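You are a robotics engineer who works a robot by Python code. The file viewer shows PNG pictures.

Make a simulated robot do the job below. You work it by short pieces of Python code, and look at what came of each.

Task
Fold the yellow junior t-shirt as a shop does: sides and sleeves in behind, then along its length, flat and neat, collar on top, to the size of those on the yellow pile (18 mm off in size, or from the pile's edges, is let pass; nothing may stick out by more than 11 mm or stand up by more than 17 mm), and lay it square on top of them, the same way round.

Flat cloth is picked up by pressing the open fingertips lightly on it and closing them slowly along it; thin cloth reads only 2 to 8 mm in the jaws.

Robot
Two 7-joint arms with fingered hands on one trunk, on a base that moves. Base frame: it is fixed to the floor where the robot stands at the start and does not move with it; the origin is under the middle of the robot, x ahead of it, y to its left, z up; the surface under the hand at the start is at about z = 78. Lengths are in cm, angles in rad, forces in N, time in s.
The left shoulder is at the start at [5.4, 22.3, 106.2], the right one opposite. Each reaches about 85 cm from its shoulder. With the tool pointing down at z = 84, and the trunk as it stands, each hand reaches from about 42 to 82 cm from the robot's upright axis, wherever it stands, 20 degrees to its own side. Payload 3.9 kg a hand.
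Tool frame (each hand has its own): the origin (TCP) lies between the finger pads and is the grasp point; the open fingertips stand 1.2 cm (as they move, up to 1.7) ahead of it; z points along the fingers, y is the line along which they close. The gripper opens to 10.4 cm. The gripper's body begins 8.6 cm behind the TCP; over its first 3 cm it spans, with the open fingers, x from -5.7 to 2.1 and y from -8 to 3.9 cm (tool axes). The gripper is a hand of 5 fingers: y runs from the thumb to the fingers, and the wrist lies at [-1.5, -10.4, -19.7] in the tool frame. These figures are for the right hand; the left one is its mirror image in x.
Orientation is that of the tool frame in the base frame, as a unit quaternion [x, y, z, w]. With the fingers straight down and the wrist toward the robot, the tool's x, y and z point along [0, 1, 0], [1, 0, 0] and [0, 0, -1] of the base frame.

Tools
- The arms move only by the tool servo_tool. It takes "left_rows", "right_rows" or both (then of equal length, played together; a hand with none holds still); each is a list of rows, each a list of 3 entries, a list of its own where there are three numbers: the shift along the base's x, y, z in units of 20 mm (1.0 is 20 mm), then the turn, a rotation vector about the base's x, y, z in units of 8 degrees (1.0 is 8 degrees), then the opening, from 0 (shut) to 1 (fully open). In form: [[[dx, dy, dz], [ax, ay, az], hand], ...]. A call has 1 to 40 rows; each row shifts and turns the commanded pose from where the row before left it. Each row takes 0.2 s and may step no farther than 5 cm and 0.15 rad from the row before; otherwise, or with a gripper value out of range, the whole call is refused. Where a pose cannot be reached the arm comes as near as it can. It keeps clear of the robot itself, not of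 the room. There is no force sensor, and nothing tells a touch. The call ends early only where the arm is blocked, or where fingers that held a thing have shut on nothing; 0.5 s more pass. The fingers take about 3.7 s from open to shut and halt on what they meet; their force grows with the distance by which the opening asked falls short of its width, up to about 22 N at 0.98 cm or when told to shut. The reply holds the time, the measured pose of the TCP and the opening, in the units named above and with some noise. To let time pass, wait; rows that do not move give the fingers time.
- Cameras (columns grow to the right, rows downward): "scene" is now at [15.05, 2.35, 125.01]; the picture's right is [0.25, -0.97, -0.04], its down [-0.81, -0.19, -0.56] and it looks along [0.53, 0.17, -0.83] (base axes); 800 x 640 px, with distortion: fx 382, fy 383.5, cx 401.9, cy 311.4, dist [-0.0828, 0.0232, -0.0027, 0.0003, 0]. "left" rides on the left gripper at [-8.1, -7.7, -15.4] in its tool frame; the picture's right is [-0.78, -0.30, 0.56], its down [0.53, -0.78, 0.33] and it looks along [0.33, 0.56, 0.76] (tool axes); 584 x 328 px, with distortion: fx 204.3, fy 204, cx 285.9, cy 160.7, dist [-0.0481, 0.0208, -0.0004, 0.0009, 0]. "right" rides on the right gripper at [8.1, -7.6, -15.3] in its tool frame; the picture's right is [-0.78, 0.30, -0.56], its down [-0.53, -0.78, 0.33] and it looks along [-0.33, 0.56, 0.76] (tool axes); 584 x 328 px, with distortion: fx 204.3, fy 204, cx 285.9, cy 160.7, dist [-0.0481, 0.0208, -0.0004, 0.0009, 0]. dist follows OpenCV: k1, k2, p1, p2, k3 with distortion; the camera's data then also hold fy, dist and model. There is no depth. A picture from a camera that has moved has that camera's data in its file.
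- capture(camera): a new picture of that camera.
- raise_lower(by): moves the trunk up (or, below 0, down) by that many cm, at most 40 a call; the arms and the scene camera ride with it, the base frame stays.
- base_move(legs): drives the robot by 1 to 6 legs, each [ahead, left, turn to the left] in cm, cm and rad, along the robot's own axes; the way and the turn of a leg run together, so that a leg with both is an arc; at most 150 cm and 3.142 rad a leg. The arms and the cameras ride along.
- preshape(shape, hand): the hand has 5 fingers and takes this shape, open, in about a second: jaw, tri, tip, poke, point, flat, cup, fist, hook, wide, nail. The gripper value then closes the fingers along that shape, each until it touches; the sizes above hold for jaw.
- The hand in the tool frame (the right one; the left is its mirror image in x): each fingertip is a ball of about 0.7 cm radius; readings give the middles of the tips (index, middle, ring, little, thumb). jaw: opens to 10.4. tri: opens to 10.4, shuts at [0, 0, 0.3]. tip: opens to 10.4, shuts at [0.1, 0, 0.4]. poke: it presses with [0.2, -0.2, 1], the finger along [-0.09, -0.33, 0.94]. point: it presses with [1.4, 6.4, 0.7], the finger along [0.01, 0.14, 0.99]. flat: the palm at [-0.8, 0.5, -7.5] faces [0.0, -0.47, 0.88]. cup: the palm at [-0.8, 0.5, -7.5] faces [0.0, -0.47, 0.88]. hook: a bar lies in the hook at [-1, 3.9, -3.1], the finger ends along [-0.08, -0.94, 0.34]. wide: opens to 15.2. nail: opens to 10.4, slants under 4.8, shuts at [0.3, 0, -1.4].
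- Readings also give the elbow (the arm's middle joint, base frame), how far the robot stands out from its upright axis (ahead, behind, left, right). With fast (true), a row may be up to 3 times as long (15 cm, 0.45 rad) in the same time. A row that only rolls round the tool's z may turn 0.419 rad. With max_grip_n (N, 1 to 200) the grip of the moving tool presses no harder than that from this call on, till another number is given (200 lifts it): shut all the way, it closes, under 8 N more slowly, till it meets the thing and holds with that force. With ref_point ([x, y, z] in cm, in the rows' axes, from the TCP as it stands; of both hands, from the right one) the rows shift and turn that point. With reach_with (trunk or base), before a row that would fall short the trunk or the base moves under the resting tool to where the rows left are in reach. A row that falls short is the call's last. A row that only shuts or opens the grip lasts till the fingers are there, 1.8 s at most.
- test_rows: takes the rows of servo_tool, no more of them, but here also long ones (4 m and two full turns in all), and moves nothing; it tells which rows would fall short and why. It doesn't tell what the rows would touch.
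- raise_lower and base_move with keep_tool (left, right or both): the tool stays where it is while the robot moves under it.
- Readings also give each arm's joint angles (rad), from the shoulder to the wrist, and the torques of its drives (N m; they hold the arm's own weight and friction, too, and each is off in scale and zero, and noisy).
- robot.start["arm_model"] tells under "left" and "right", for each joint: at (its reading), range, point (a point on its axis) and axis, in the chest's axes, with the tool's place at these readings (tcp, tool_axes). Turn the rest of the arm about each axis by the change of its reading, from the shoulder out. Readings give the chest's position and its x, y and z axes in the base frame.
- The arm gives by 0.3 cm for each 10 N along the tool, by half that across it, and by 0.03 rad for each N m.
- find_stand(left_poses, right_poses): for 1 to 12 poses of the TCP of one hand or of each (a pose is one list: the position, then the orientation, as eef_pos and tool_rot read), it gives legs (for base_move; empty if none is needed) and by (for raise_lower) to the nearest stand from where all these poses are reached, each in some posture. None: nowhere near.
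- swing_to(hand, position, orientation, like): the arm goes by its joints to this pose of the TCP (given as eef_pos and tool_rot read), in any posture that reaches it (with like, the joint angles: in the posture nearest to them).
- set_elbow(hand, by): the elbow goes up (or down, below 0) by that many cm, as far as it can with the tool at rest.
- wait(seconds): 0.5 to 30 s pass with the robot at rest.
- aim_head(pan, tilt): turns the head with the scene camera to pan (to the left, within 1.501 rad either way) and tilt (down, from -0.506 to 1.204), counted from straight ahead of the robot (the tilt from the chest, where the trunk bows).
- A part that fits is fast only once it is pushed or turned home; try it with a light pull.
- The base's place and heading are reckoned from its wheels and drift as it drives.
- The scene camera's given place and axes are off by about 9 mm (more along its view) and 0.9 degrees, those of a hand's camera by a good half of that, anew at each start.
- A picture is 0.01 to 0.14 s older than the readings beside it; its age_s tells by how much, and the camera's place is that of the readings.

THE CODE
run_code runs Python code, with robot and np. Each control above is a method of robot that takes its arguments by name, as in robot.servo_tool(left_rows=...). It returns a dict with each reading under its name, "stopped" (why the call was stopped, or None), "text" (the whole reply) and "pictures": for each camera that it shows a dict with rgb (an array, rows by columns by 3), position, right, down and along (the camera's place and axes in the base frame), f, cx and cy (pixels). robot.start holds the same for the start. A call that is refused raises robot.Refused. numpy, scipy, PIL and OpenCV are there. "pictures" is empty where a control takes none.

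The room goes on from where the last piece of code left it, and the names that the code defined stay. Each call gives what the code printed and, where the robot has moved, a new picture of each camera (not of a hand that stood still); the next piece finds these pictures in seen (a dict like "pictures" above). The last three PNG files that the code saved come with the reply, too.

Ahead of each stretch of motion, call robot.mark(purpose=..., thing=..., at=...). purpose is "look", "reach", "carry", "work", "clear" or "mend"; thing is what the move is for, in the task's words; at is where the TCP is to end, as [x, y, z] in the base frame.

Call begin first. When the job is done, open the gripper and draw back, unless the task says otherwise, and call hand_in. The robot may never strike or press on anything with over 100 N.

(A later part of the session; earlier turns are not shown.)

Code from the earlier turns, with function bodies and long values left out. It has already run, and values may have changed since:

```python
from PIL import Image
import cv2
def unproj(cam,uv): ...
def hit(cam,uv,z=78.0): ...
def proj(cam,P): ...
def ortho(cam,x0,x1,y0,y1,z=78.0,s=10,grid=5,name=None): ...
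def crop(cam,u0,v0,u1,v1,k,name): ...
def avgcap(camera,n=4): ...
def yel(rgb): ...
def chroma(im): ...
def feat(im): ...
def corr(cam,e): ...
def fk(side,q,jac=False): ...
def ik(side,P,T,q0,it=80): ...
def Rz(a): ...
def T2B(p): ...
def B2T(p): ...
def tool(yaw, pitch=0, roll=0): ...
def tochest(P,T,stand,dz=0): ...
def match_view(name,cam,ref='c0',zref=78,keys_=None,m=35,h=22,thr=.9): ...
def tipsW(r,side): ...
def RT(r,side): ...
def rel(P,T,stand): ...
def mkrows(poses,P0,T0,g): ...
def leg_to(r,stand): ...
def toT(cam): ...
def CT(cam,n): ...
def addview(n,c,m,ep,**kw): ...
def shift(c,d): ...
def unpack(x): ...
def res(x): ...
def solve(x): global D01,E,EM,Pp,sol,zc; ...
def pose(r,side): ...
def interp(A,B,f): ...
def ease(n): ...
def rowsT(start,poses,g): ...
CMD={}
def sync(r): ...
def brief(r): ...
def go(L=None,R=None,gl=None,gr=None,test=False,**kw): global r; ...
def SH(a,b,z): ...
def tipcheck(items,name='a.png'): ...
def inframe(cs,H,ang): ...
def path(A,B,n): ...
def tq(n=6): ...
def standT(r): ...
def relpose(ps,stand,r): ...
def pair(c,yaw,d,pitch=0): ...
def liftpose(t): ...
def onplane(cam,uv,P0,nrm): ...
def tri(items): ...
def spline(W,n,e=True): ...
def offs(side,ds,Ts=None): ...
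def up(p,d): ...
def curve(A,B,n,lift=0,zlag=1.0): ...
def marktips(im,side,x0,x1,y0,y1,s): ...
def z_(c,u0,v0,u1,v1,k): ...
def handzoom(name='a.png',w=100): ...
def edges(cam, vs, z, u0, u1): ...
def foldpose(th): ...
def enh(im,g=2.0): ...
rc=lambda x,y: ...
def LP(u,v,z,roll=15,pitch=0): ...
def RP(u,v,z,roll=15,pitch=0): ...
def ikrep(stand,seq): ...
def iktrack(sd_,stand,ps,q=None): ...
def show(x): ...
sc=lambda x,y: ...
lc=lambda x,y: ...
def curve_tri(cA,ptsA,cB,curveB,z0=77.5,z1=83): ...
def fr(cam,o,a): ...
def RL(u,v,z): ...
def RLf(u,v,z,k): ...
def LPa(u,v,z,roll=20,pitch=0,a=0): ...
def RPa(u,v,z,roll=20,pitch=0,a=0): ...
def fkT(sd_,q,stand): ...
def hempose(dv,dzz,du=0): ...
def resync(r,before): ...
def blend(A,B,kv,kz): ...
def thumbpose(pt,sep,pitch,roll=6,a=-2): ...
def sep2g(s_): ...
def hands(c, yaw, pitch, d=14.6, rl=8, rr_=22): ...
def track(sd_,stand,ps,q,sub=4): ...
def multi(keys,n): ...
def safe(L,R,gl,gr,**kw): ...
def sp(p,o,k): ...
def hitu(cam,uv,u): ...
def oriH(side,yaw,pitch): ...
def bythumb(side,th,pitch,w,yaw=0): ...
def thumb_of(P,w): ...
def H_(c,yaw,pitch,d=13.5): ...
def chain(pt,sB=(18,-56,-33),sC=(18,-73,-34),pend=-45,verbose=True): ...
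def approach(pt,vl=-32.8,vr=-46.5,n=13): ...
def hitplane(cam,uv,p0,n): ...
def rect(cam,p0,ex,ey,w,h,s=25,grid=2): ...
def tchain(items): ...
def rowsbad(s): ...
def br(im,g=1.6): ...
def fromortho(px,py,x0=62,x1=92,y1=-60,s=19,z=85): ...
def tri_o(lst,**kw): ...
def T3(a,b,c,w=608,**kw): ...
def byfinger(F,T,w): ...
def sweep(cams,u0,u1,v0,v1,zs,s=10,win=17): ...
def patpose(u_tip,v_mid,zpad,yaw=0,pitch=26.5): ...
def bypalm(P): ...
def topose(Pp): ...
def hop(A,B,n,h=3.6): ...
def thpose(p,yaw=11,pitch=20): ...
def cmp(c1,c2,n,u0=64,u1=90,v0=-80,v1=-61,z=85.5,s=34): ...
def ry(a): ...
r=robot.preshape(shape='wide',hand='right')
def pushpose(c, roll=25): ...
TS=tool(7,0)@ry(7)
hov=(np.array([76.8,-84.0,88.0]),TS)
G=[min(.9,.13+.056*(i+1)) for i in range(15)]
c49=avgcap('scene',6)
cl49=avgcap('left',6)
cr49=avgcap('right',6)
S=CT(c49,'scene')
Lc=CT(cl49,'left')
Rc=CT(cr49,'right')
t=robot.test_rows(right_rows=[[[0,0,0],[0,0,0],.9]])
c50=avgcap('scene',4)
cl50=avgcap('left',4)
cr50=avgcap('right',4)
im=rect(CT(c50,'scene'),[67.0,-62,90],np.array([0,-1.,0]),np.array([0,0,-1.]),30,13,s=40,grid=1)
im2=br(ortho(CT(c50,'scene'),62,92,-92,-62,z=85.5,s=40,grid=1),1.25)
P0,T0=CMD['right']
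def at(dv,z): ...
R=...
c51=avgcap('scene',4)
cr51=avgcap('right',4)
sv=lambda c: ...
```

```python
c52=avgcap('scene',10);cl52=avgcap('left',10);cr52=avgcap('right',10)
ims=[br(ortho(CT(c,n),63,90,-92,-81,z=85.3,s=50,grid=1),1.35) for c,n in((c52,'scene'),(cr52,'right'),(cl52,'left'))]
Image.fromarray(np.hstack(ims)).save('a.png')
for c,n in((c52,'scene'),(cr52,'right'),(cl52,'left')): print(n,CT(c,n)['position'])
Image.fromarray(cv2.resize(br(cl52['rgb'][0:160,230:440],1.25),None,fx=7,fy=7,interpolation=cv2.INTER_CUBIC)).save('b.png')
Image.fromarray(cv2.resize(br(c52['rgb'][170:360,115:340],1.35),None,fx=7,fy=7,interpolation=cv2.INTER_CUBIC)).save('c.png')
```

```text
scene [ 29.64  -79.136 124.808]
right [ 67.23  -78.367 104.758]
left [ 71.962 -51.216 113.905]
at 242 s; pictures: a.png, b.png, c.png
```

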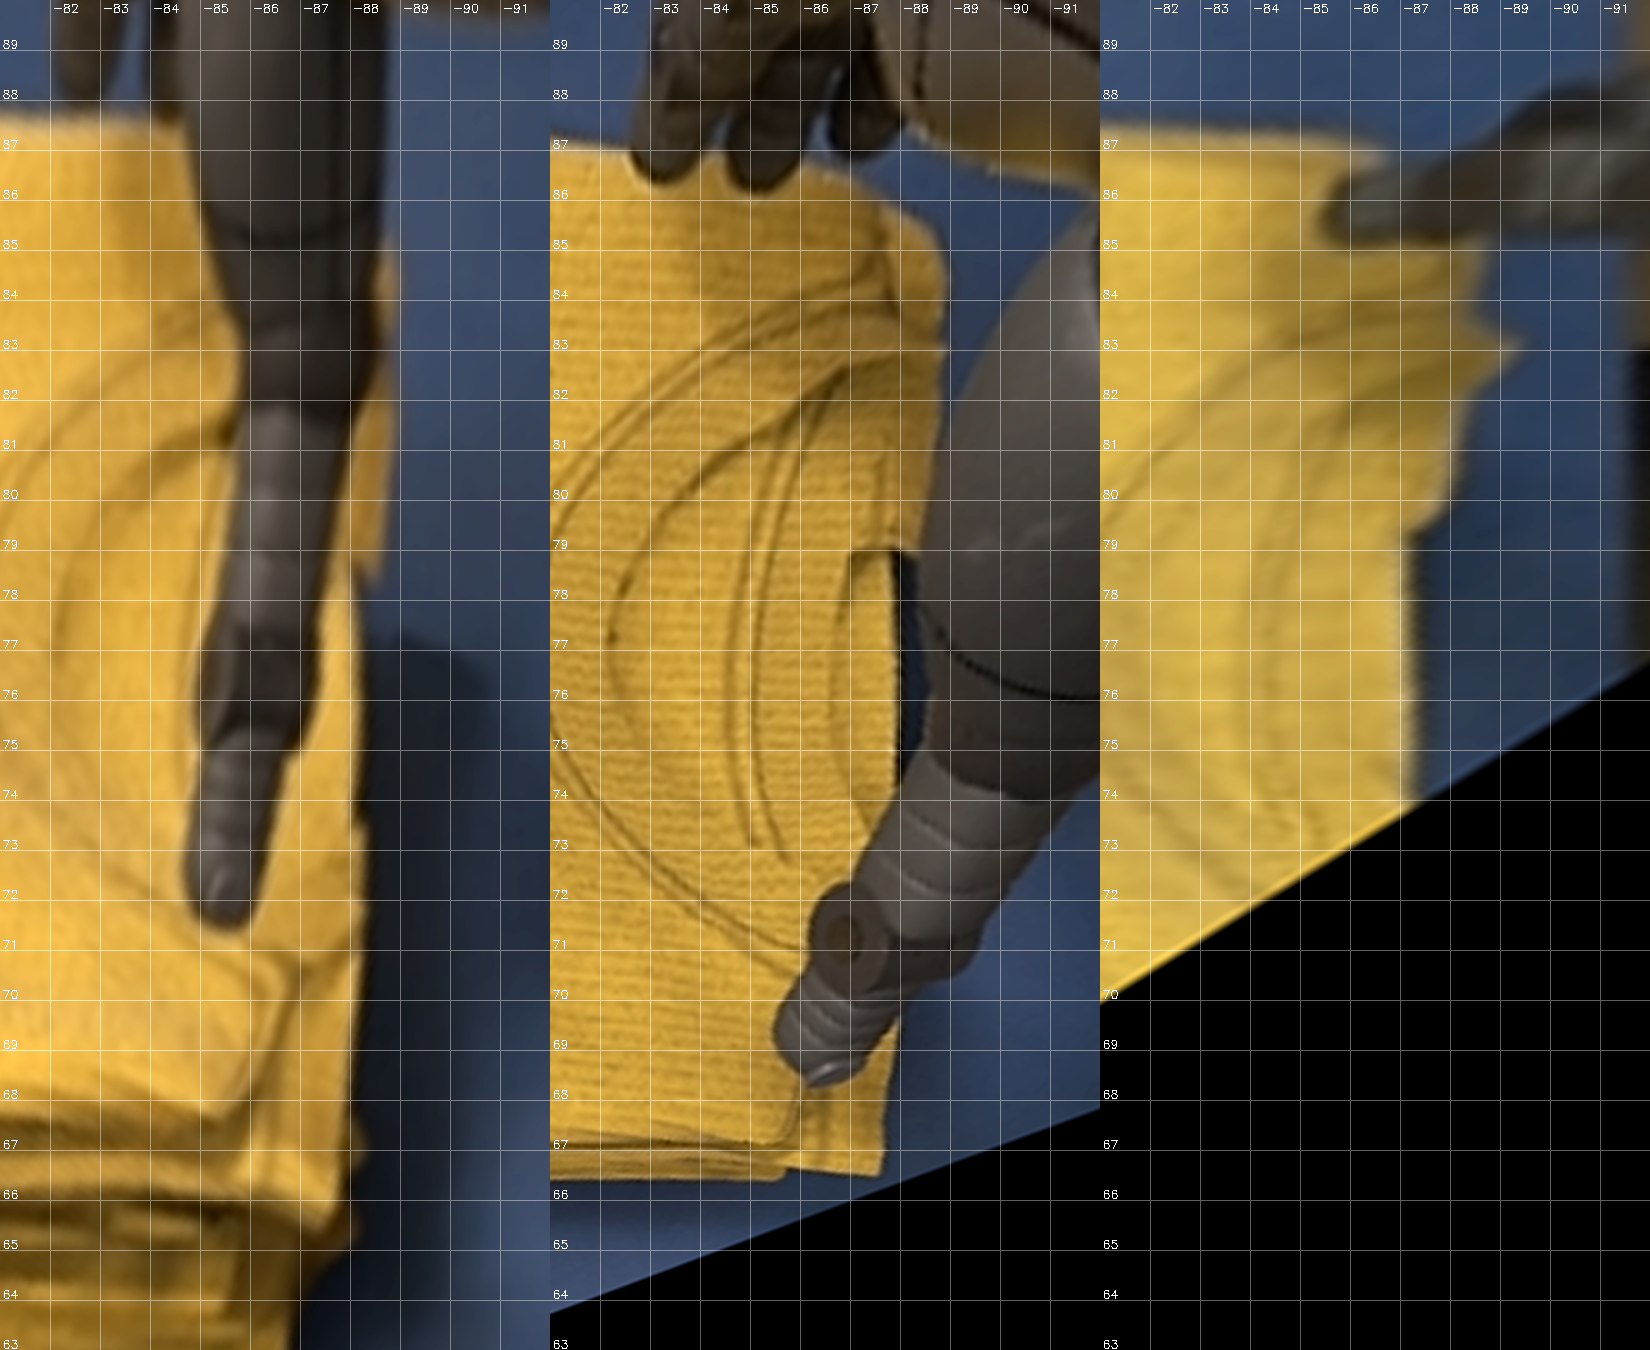

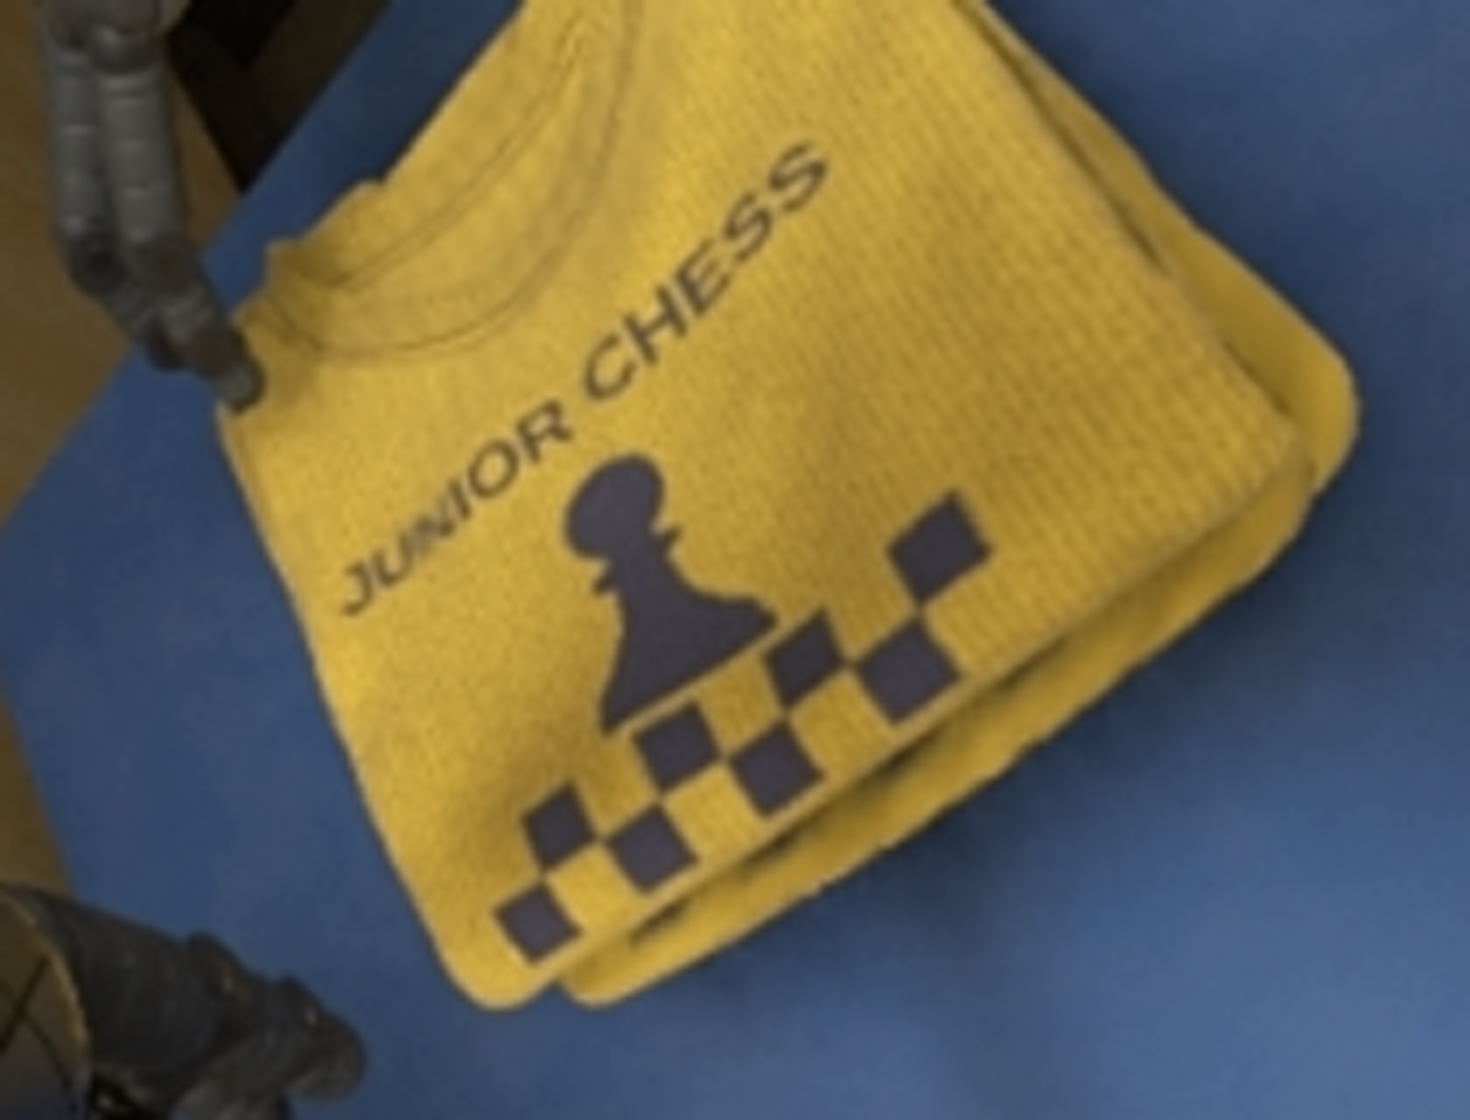

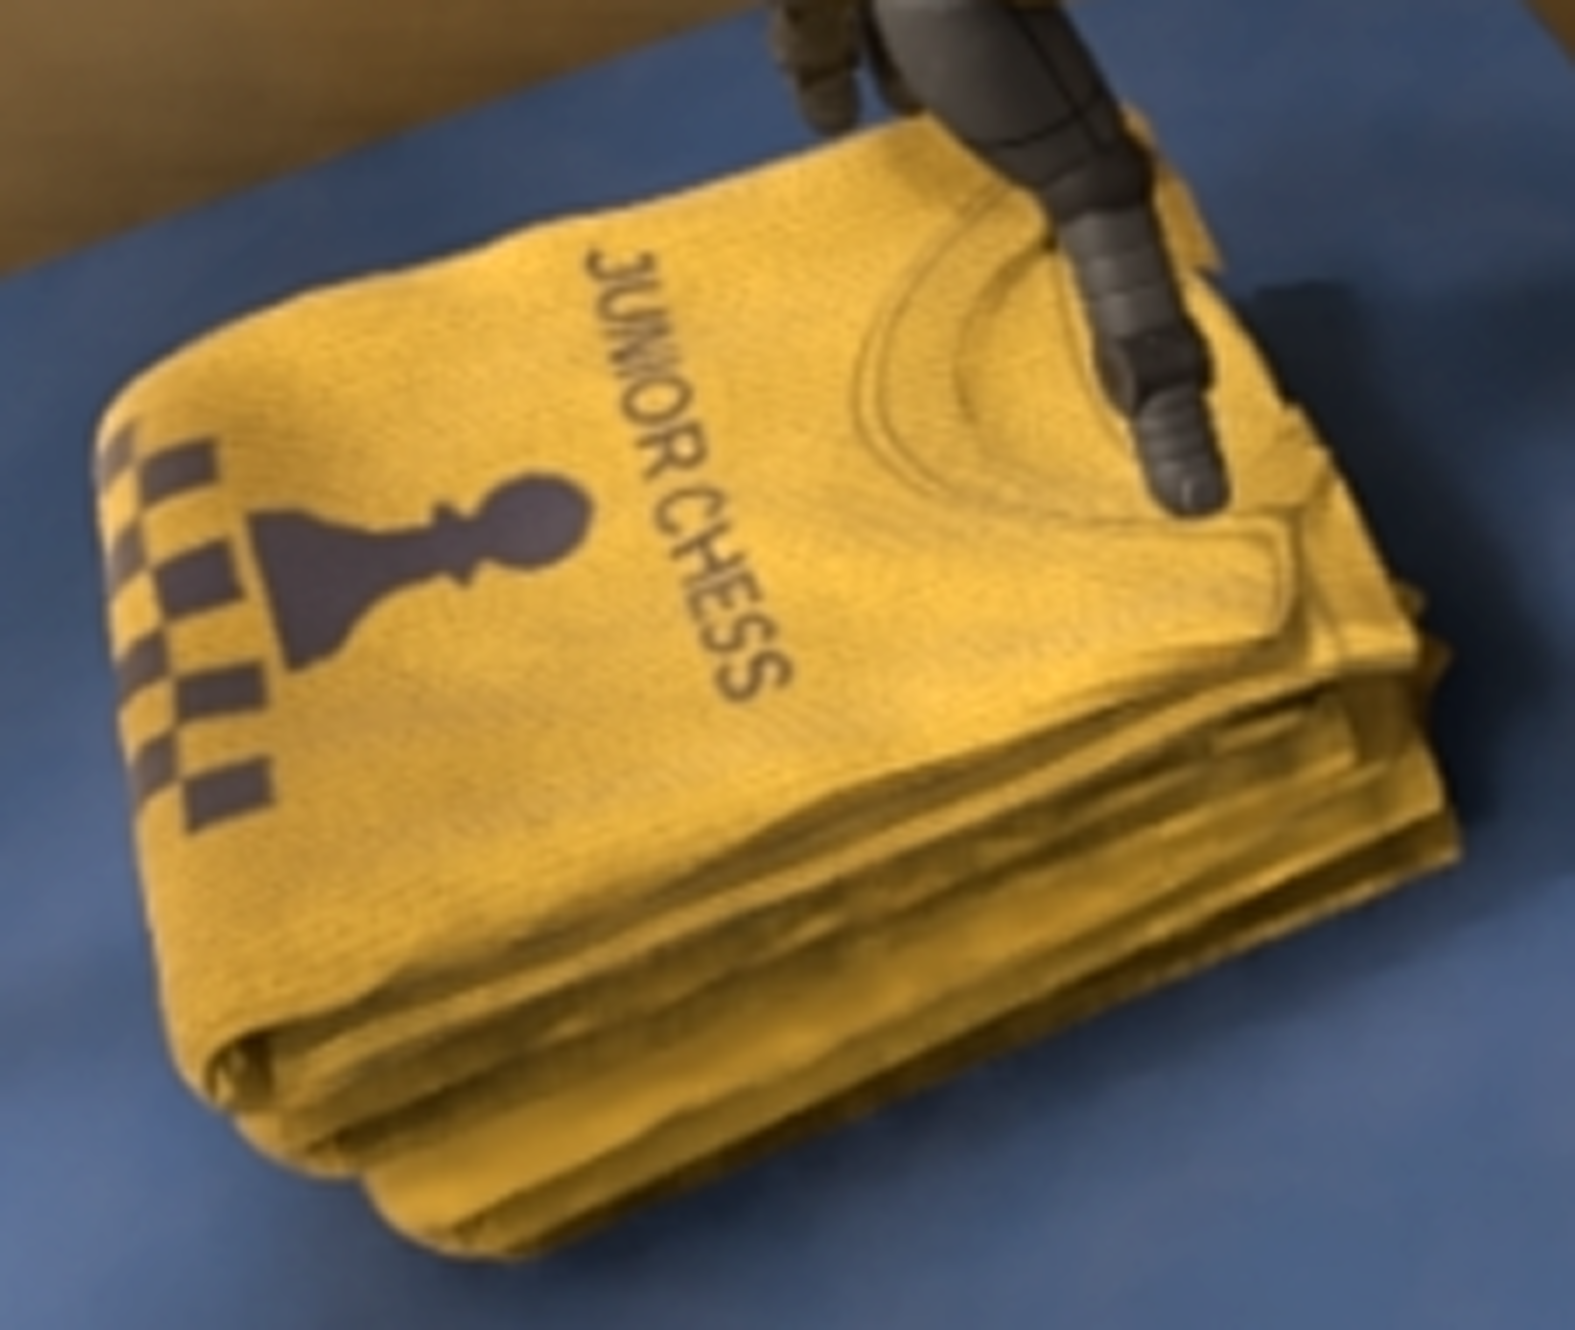

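```python
ims=[br(ortho(CT(cl52,'left'),63,91,-71,-60,z=z,s=45,grid=1),1.3) for z in (85.0,83.0,81.0)]
Image.fromarray(np.hstack(ims)).save('a.png')
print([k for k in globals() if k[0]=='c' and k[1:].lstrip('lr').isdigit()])
```

```text
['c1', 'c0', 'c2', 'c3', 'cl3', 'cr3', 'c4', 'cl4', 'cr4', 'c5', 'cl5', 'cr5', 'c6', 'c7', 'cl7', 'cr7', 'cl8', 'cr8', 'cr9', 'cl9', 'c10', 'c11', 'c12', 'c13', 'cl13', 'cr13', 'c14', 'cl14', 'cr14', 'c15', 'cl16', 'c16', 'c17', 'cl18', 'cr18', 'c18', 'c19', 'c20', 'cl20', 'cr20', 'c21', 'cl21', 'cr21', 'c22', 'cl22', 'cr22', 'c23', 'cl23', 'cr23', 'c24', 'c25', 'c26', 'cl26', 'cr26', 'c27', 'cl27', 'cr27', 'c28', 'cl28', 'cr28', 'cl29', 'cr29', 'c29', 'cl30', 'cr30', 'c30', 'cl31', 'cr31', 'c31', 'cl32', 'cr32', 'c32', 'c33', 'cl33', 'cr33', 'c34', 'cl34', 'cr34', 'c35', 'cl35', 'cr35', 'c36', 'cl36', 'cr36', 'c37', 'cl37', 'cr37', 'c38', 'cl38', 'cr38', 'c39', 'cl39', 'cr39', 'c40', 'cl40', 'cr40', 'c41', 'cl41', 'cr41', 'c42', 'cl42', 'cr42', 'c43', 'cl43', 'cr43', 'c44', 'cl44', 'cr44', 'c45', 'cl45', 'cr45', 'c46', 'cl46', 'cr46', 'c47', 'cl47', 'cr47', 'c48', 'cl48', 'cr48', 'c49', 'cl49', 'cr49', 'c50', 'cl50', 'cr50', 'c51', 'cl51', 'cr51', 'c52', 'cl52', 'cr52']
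at 242 s; pictures: a.png
```

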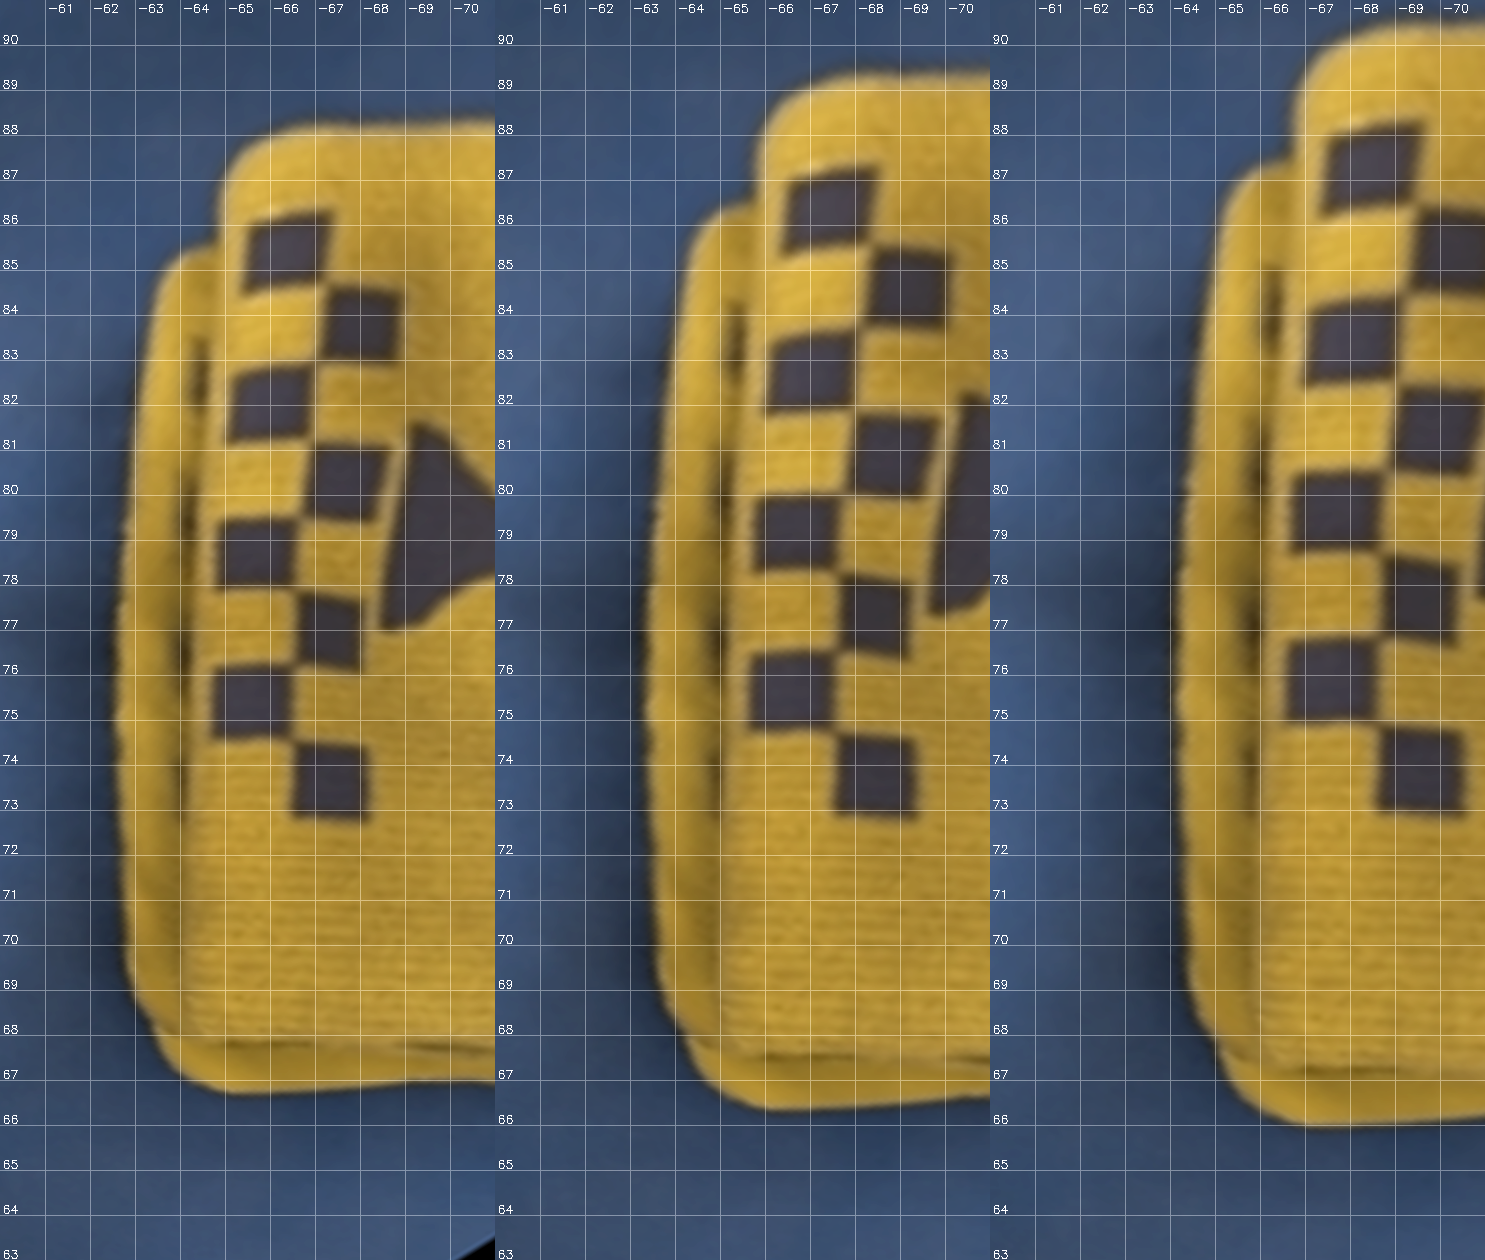

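```python
PR,TR=CMD['right'];PL,TL=CMD['left']
n=10
R=multi([(PR,TR),(PR+[-1.5,-.5,7],TR),(np.array([68.,-90.,103.]),TR)],n)
L=multi([(PL,TL),(np.array([76.,-48.,104.]),TL)],n)
t=go(L,R,1.0,1.0,test=True)
```

```text
every row is in reach
left fingertips at the last pose, as now bent (base frame): [[88.6, -28.3, 102.4], [90.2, -27.7, 102.6], [91.8, -27.3, 103.2], [92.8, -27.1, 105.5], [84.6, -17.5, 105.1]]
right fingertips at the last pose, as now bent (base frame): [[98.4, -61.8, 103.9], [99.1, -63.3, 103.6], [99.9, -64.8, 103.8], [100.3, -66.6, 105.7], [84.9, -68.6, 103.8]]
at 242 s; pictures: scene
```

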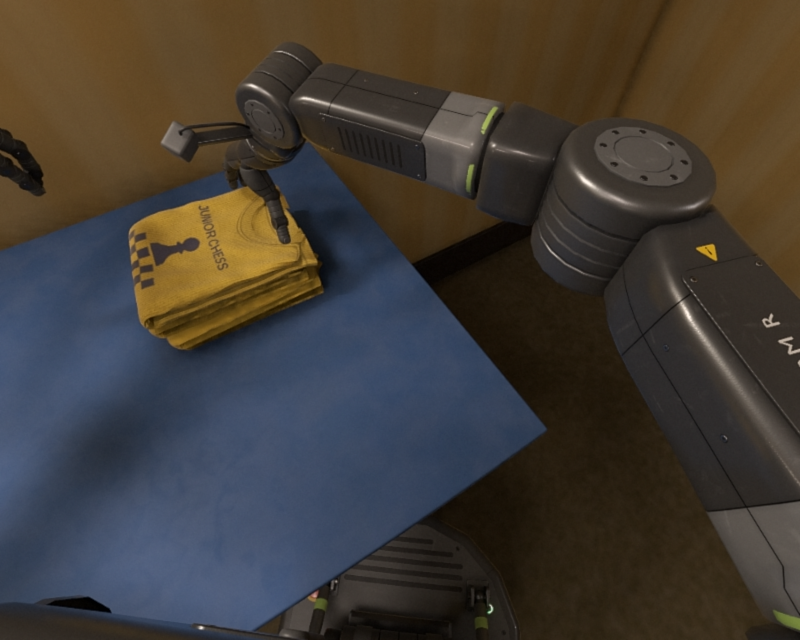

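```python
print({k:v for k,v in r.items() if 'elbow' in k or 'stands' in k or 'out' in k})
for k,v in r.items():
    if 'elbow' in k: print(k,B2T(np.array(v)))
cs=CT(c52,'scene')
for uv in [(432,279),(480,258),(528,236)]:
    try: print(uv,hit(cs,uv,0))
    except Exception as e:
        print(uv,hit(cs,*uv,0))
Image.fromarray(br(c52['rgb'],2.5)).save('a.png')
```

```text
{'left_elbow': [66.3, -14.1, 106.3], 'right_elbow': [68.5, -86.2, 107.4], "right joints allow a turn about the tool's z of": [0.524, -0.698], 'stands out': [64.0, 42.0, 61.0, 29.0]}
left_elbow [ 58.991 -33.384 106.3  ]
right_elbow [  39.409 -102.809  107.4  ]
(432, 279) [[ 109.68  -143.379    0.   ]]
(480, 258) [[ 108.42 -168.06    0.  ]]
(528, 236) [[ 107.523 -195.765    0.   ]]
at 242 s; pictures: a.png
```

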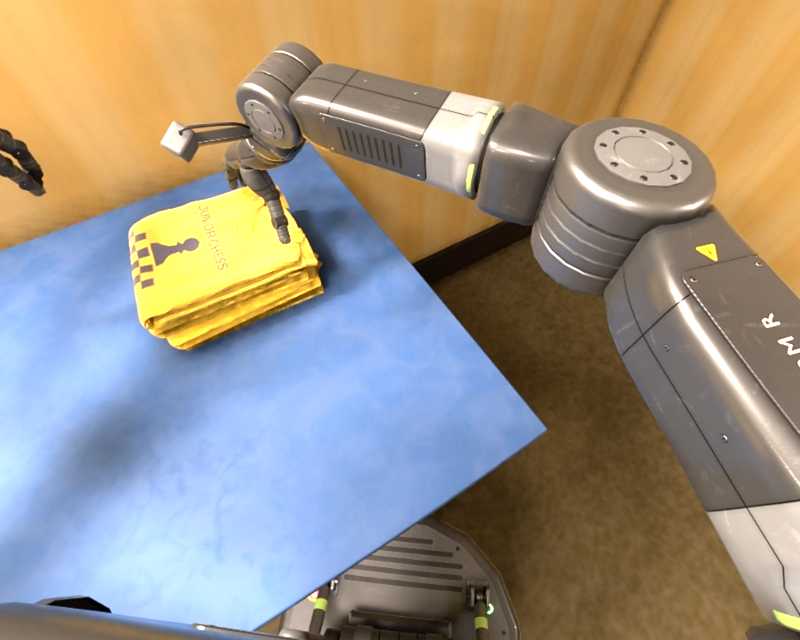

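```python
robot.mark(purpose='clear',thing='yellow junior t-shirt',at=T2B(R[-1][0]).tolist())
safe(L,R,1.0,1.0)
c53=avgcap('scene',8);cl53=avgcap('left',8);cr53=avgcap('right',8)
Image.fromarray(np.hstack([br(ortho(CT(c,n),62,92,-92,-62,z=85.3,s=28,grid=1),1.3) for c,n in((c53,'scene'),(cr53,'right'))])).save('a.png')
Image.fromarray(cv2.resize(br(c53['rgb'][170:360,115:340],1.35),None,fx=6,fy=6,interpolation=cv2.INTER_CUBIC)).save('b.png')
Image.fromarray(sv(c53)).save('c.png')
```

```text
every row is in reach
left fingertips at the last pose, as now bent (base frame): [[88.6, -28.3, 102.4], [90.2, -27.7, 102.6], [91.8, -27.3, 103.2], [92.8, -27.1, 105.5], [84.6, -17.5, 105.1]]
right fingertips at the last pose, as now bent (base frame): [[98.4, -61.8, 103.9], [99.1, -63.3, 103.6], [99.9, -64.8, 103.8], [100.3, -66.6, 105.7], [84.9, -68.6, 103.8]]
t 244.1 stopped None chest [39.7, -62.48, 106.71]
left [ 75.97 -47.93 104.07] err [-0.03  0.07  0.07] [ 0.2 -0.4  0.7] w 10.19 q [1.468, 1.756, -0.723, 1.73, 1.909, -1.705, -0.812] 
   tips [[-0.56, 5.94, 0.32], [1.06, 5.95, 0.44], [2.8, 6.0, 0.17], [4.26, 5.67, -1.9], [0.09, -6.03, 0.19]] tq [3.08, 3.85, 6.76, 1.23, 0.14, 0.55, 0.06]
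right [ 67.96 -89.95 103.07] err [-0.04  0.05  0.07] [-0.4 -0.3  0.1] w 15.19 q [2.03, 0.087, -1.466, 1.339, 1.595, -1.147, 0.59] 
   tips [[0.6, 8.25, -1.52], [-1.07, 8.32, -1.25], [-2.85, 8.41, -1.73], [-4.58, 7.85, -3.74], [-0.02, -8.39, -1.51]] tq [21.52, 0.43, 9.12, -3.25, -0.27, 0.47, 0.04]
at 244 s; pictures: scene, right, left, a.png, b.png, c.png
```

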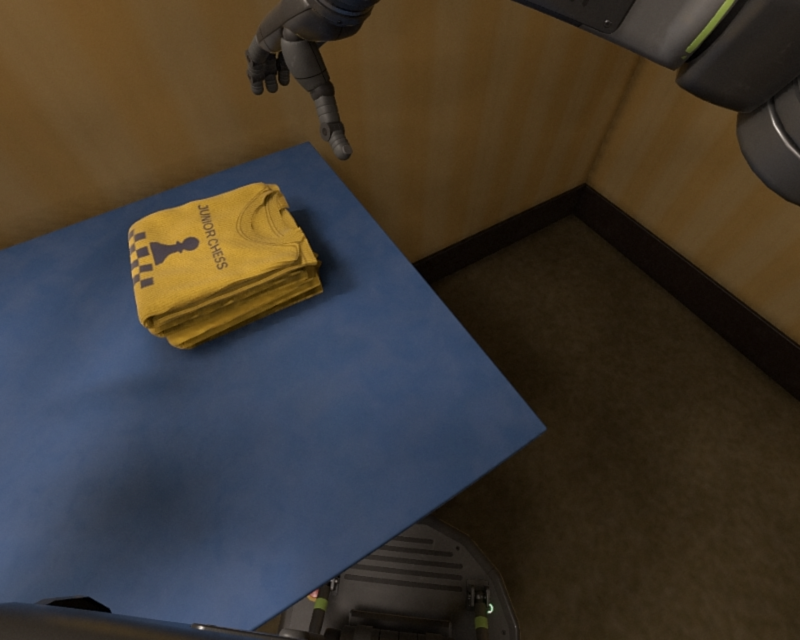

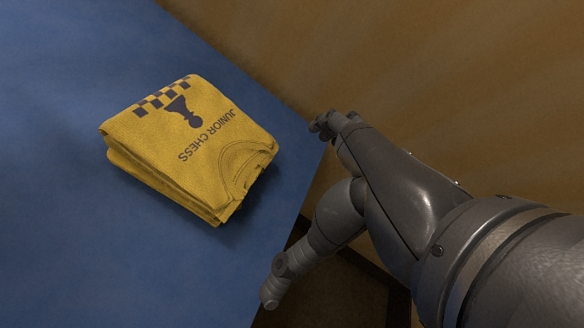

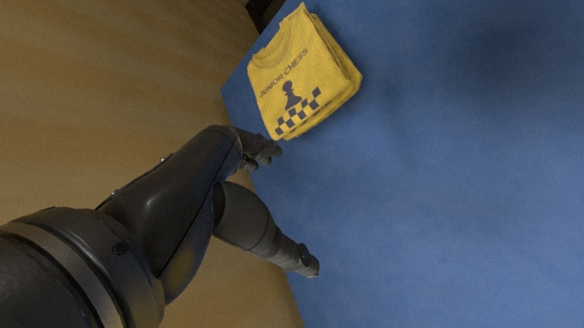

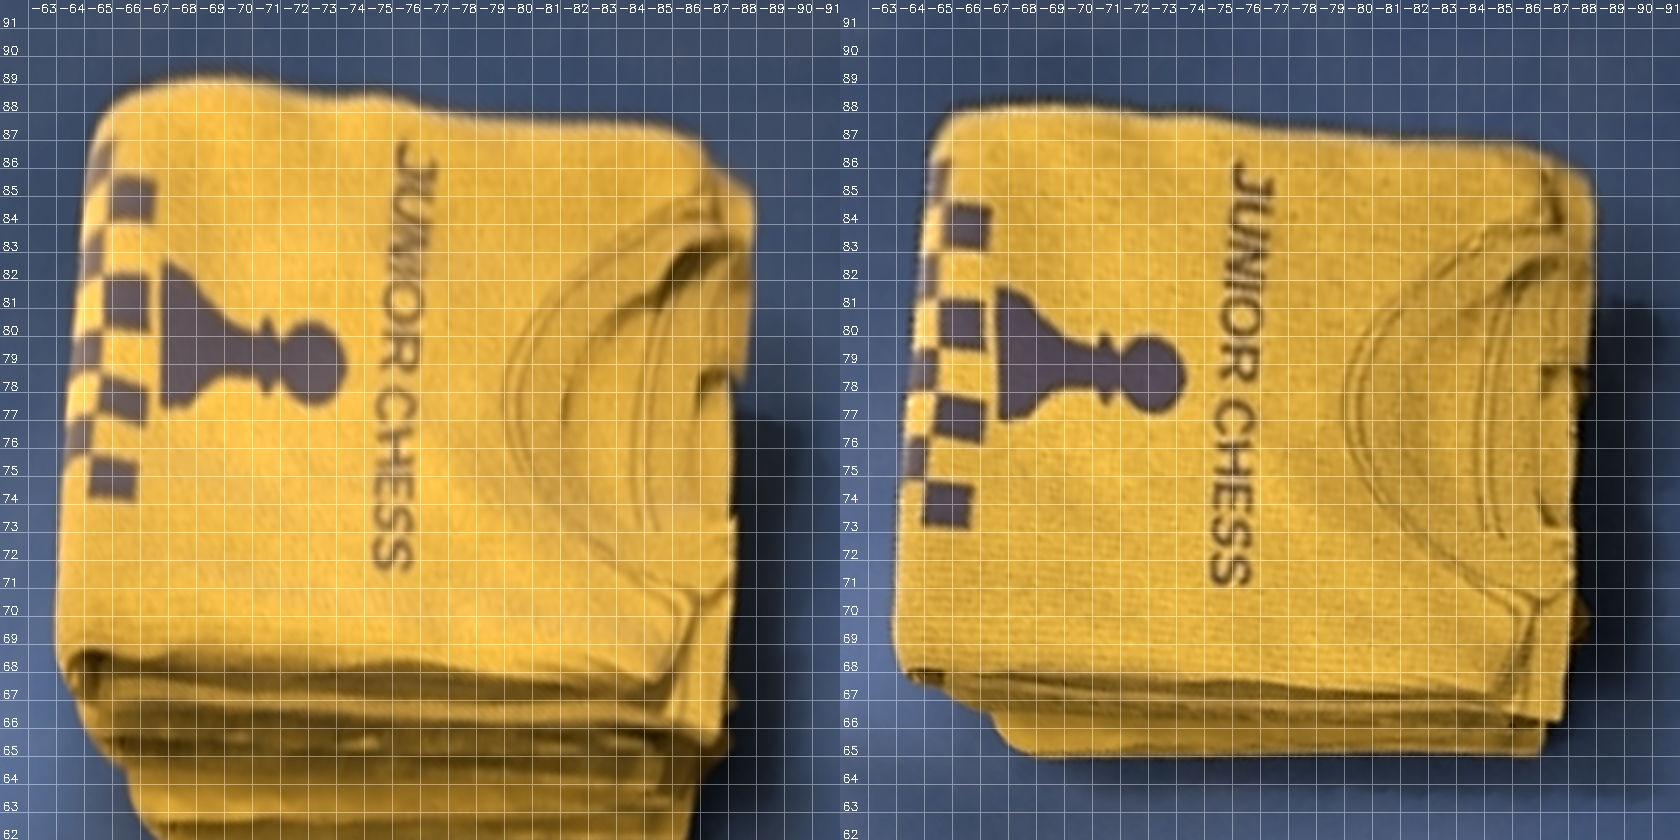

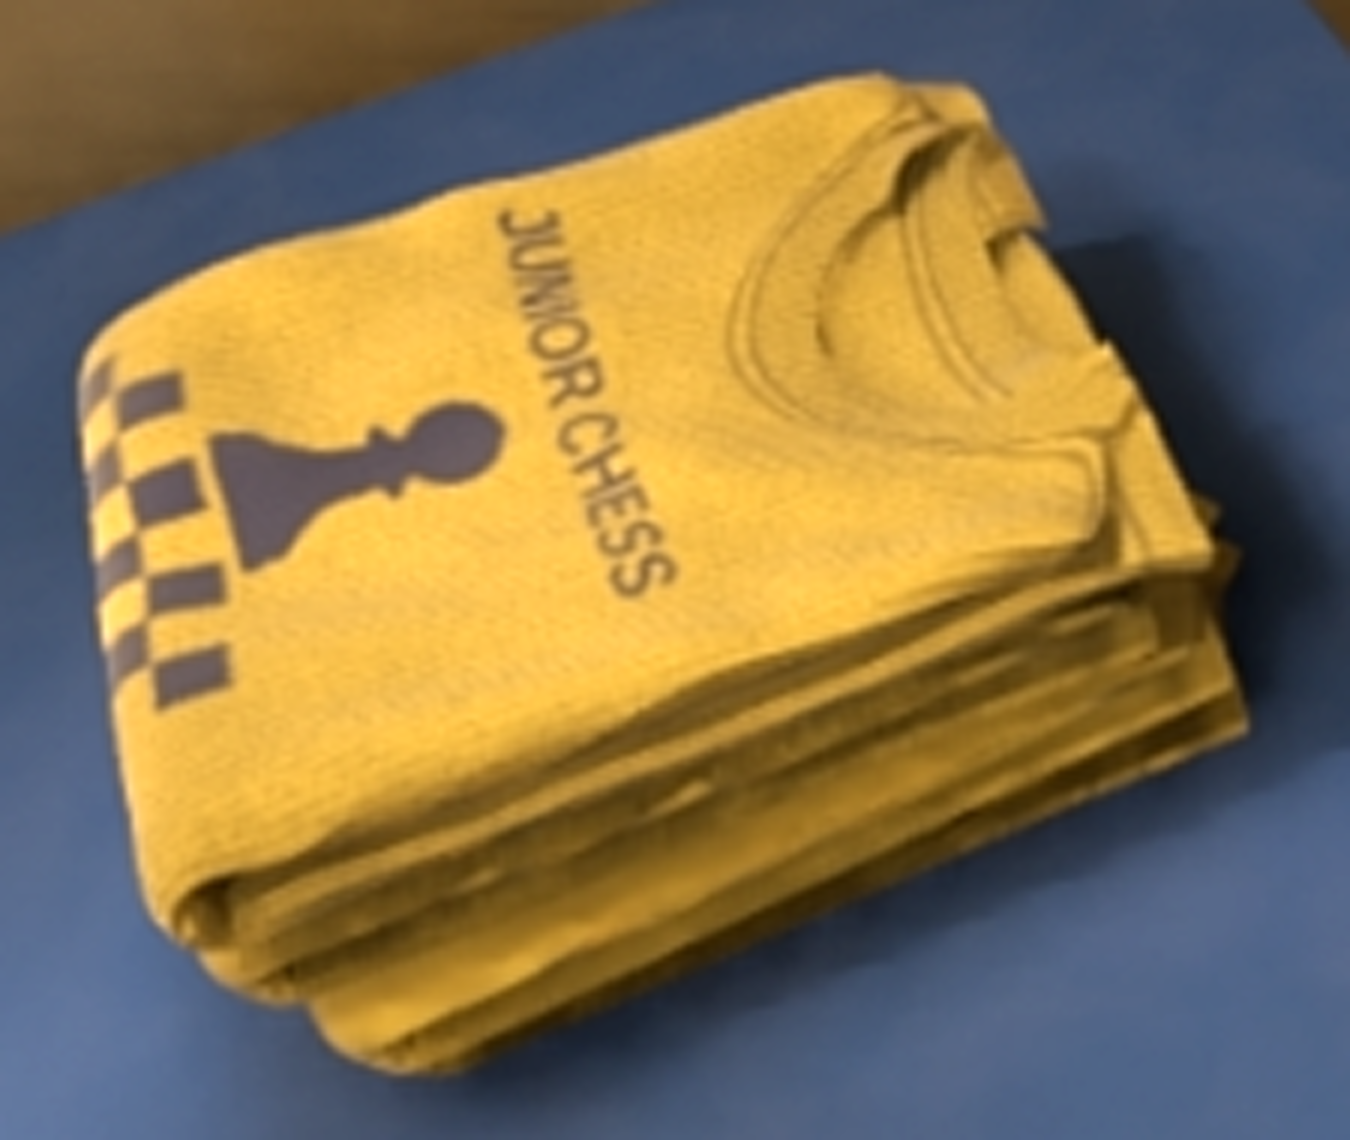

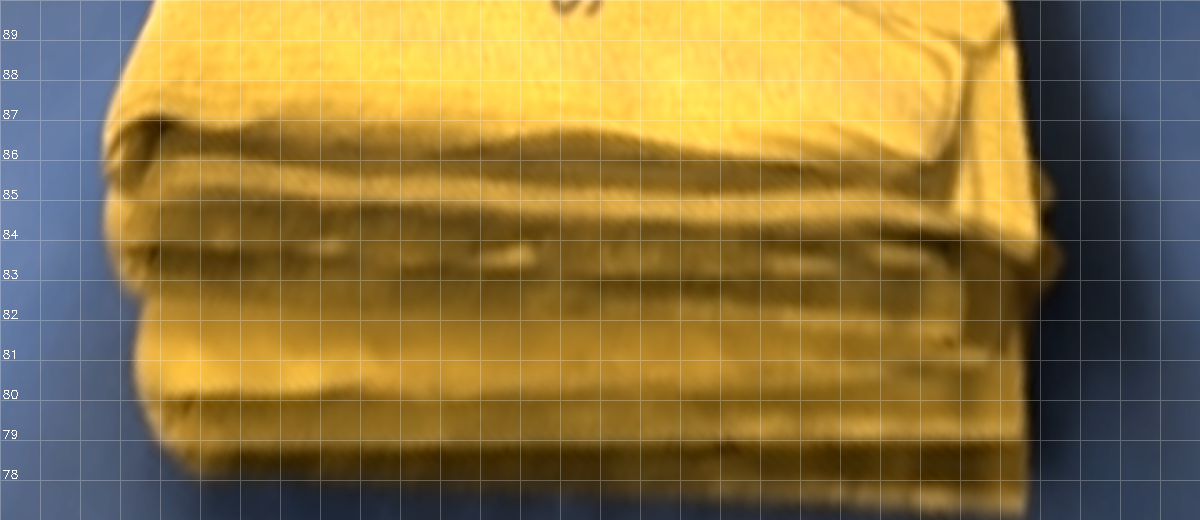

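Request:
hand_in()

```text
Handed in.
```

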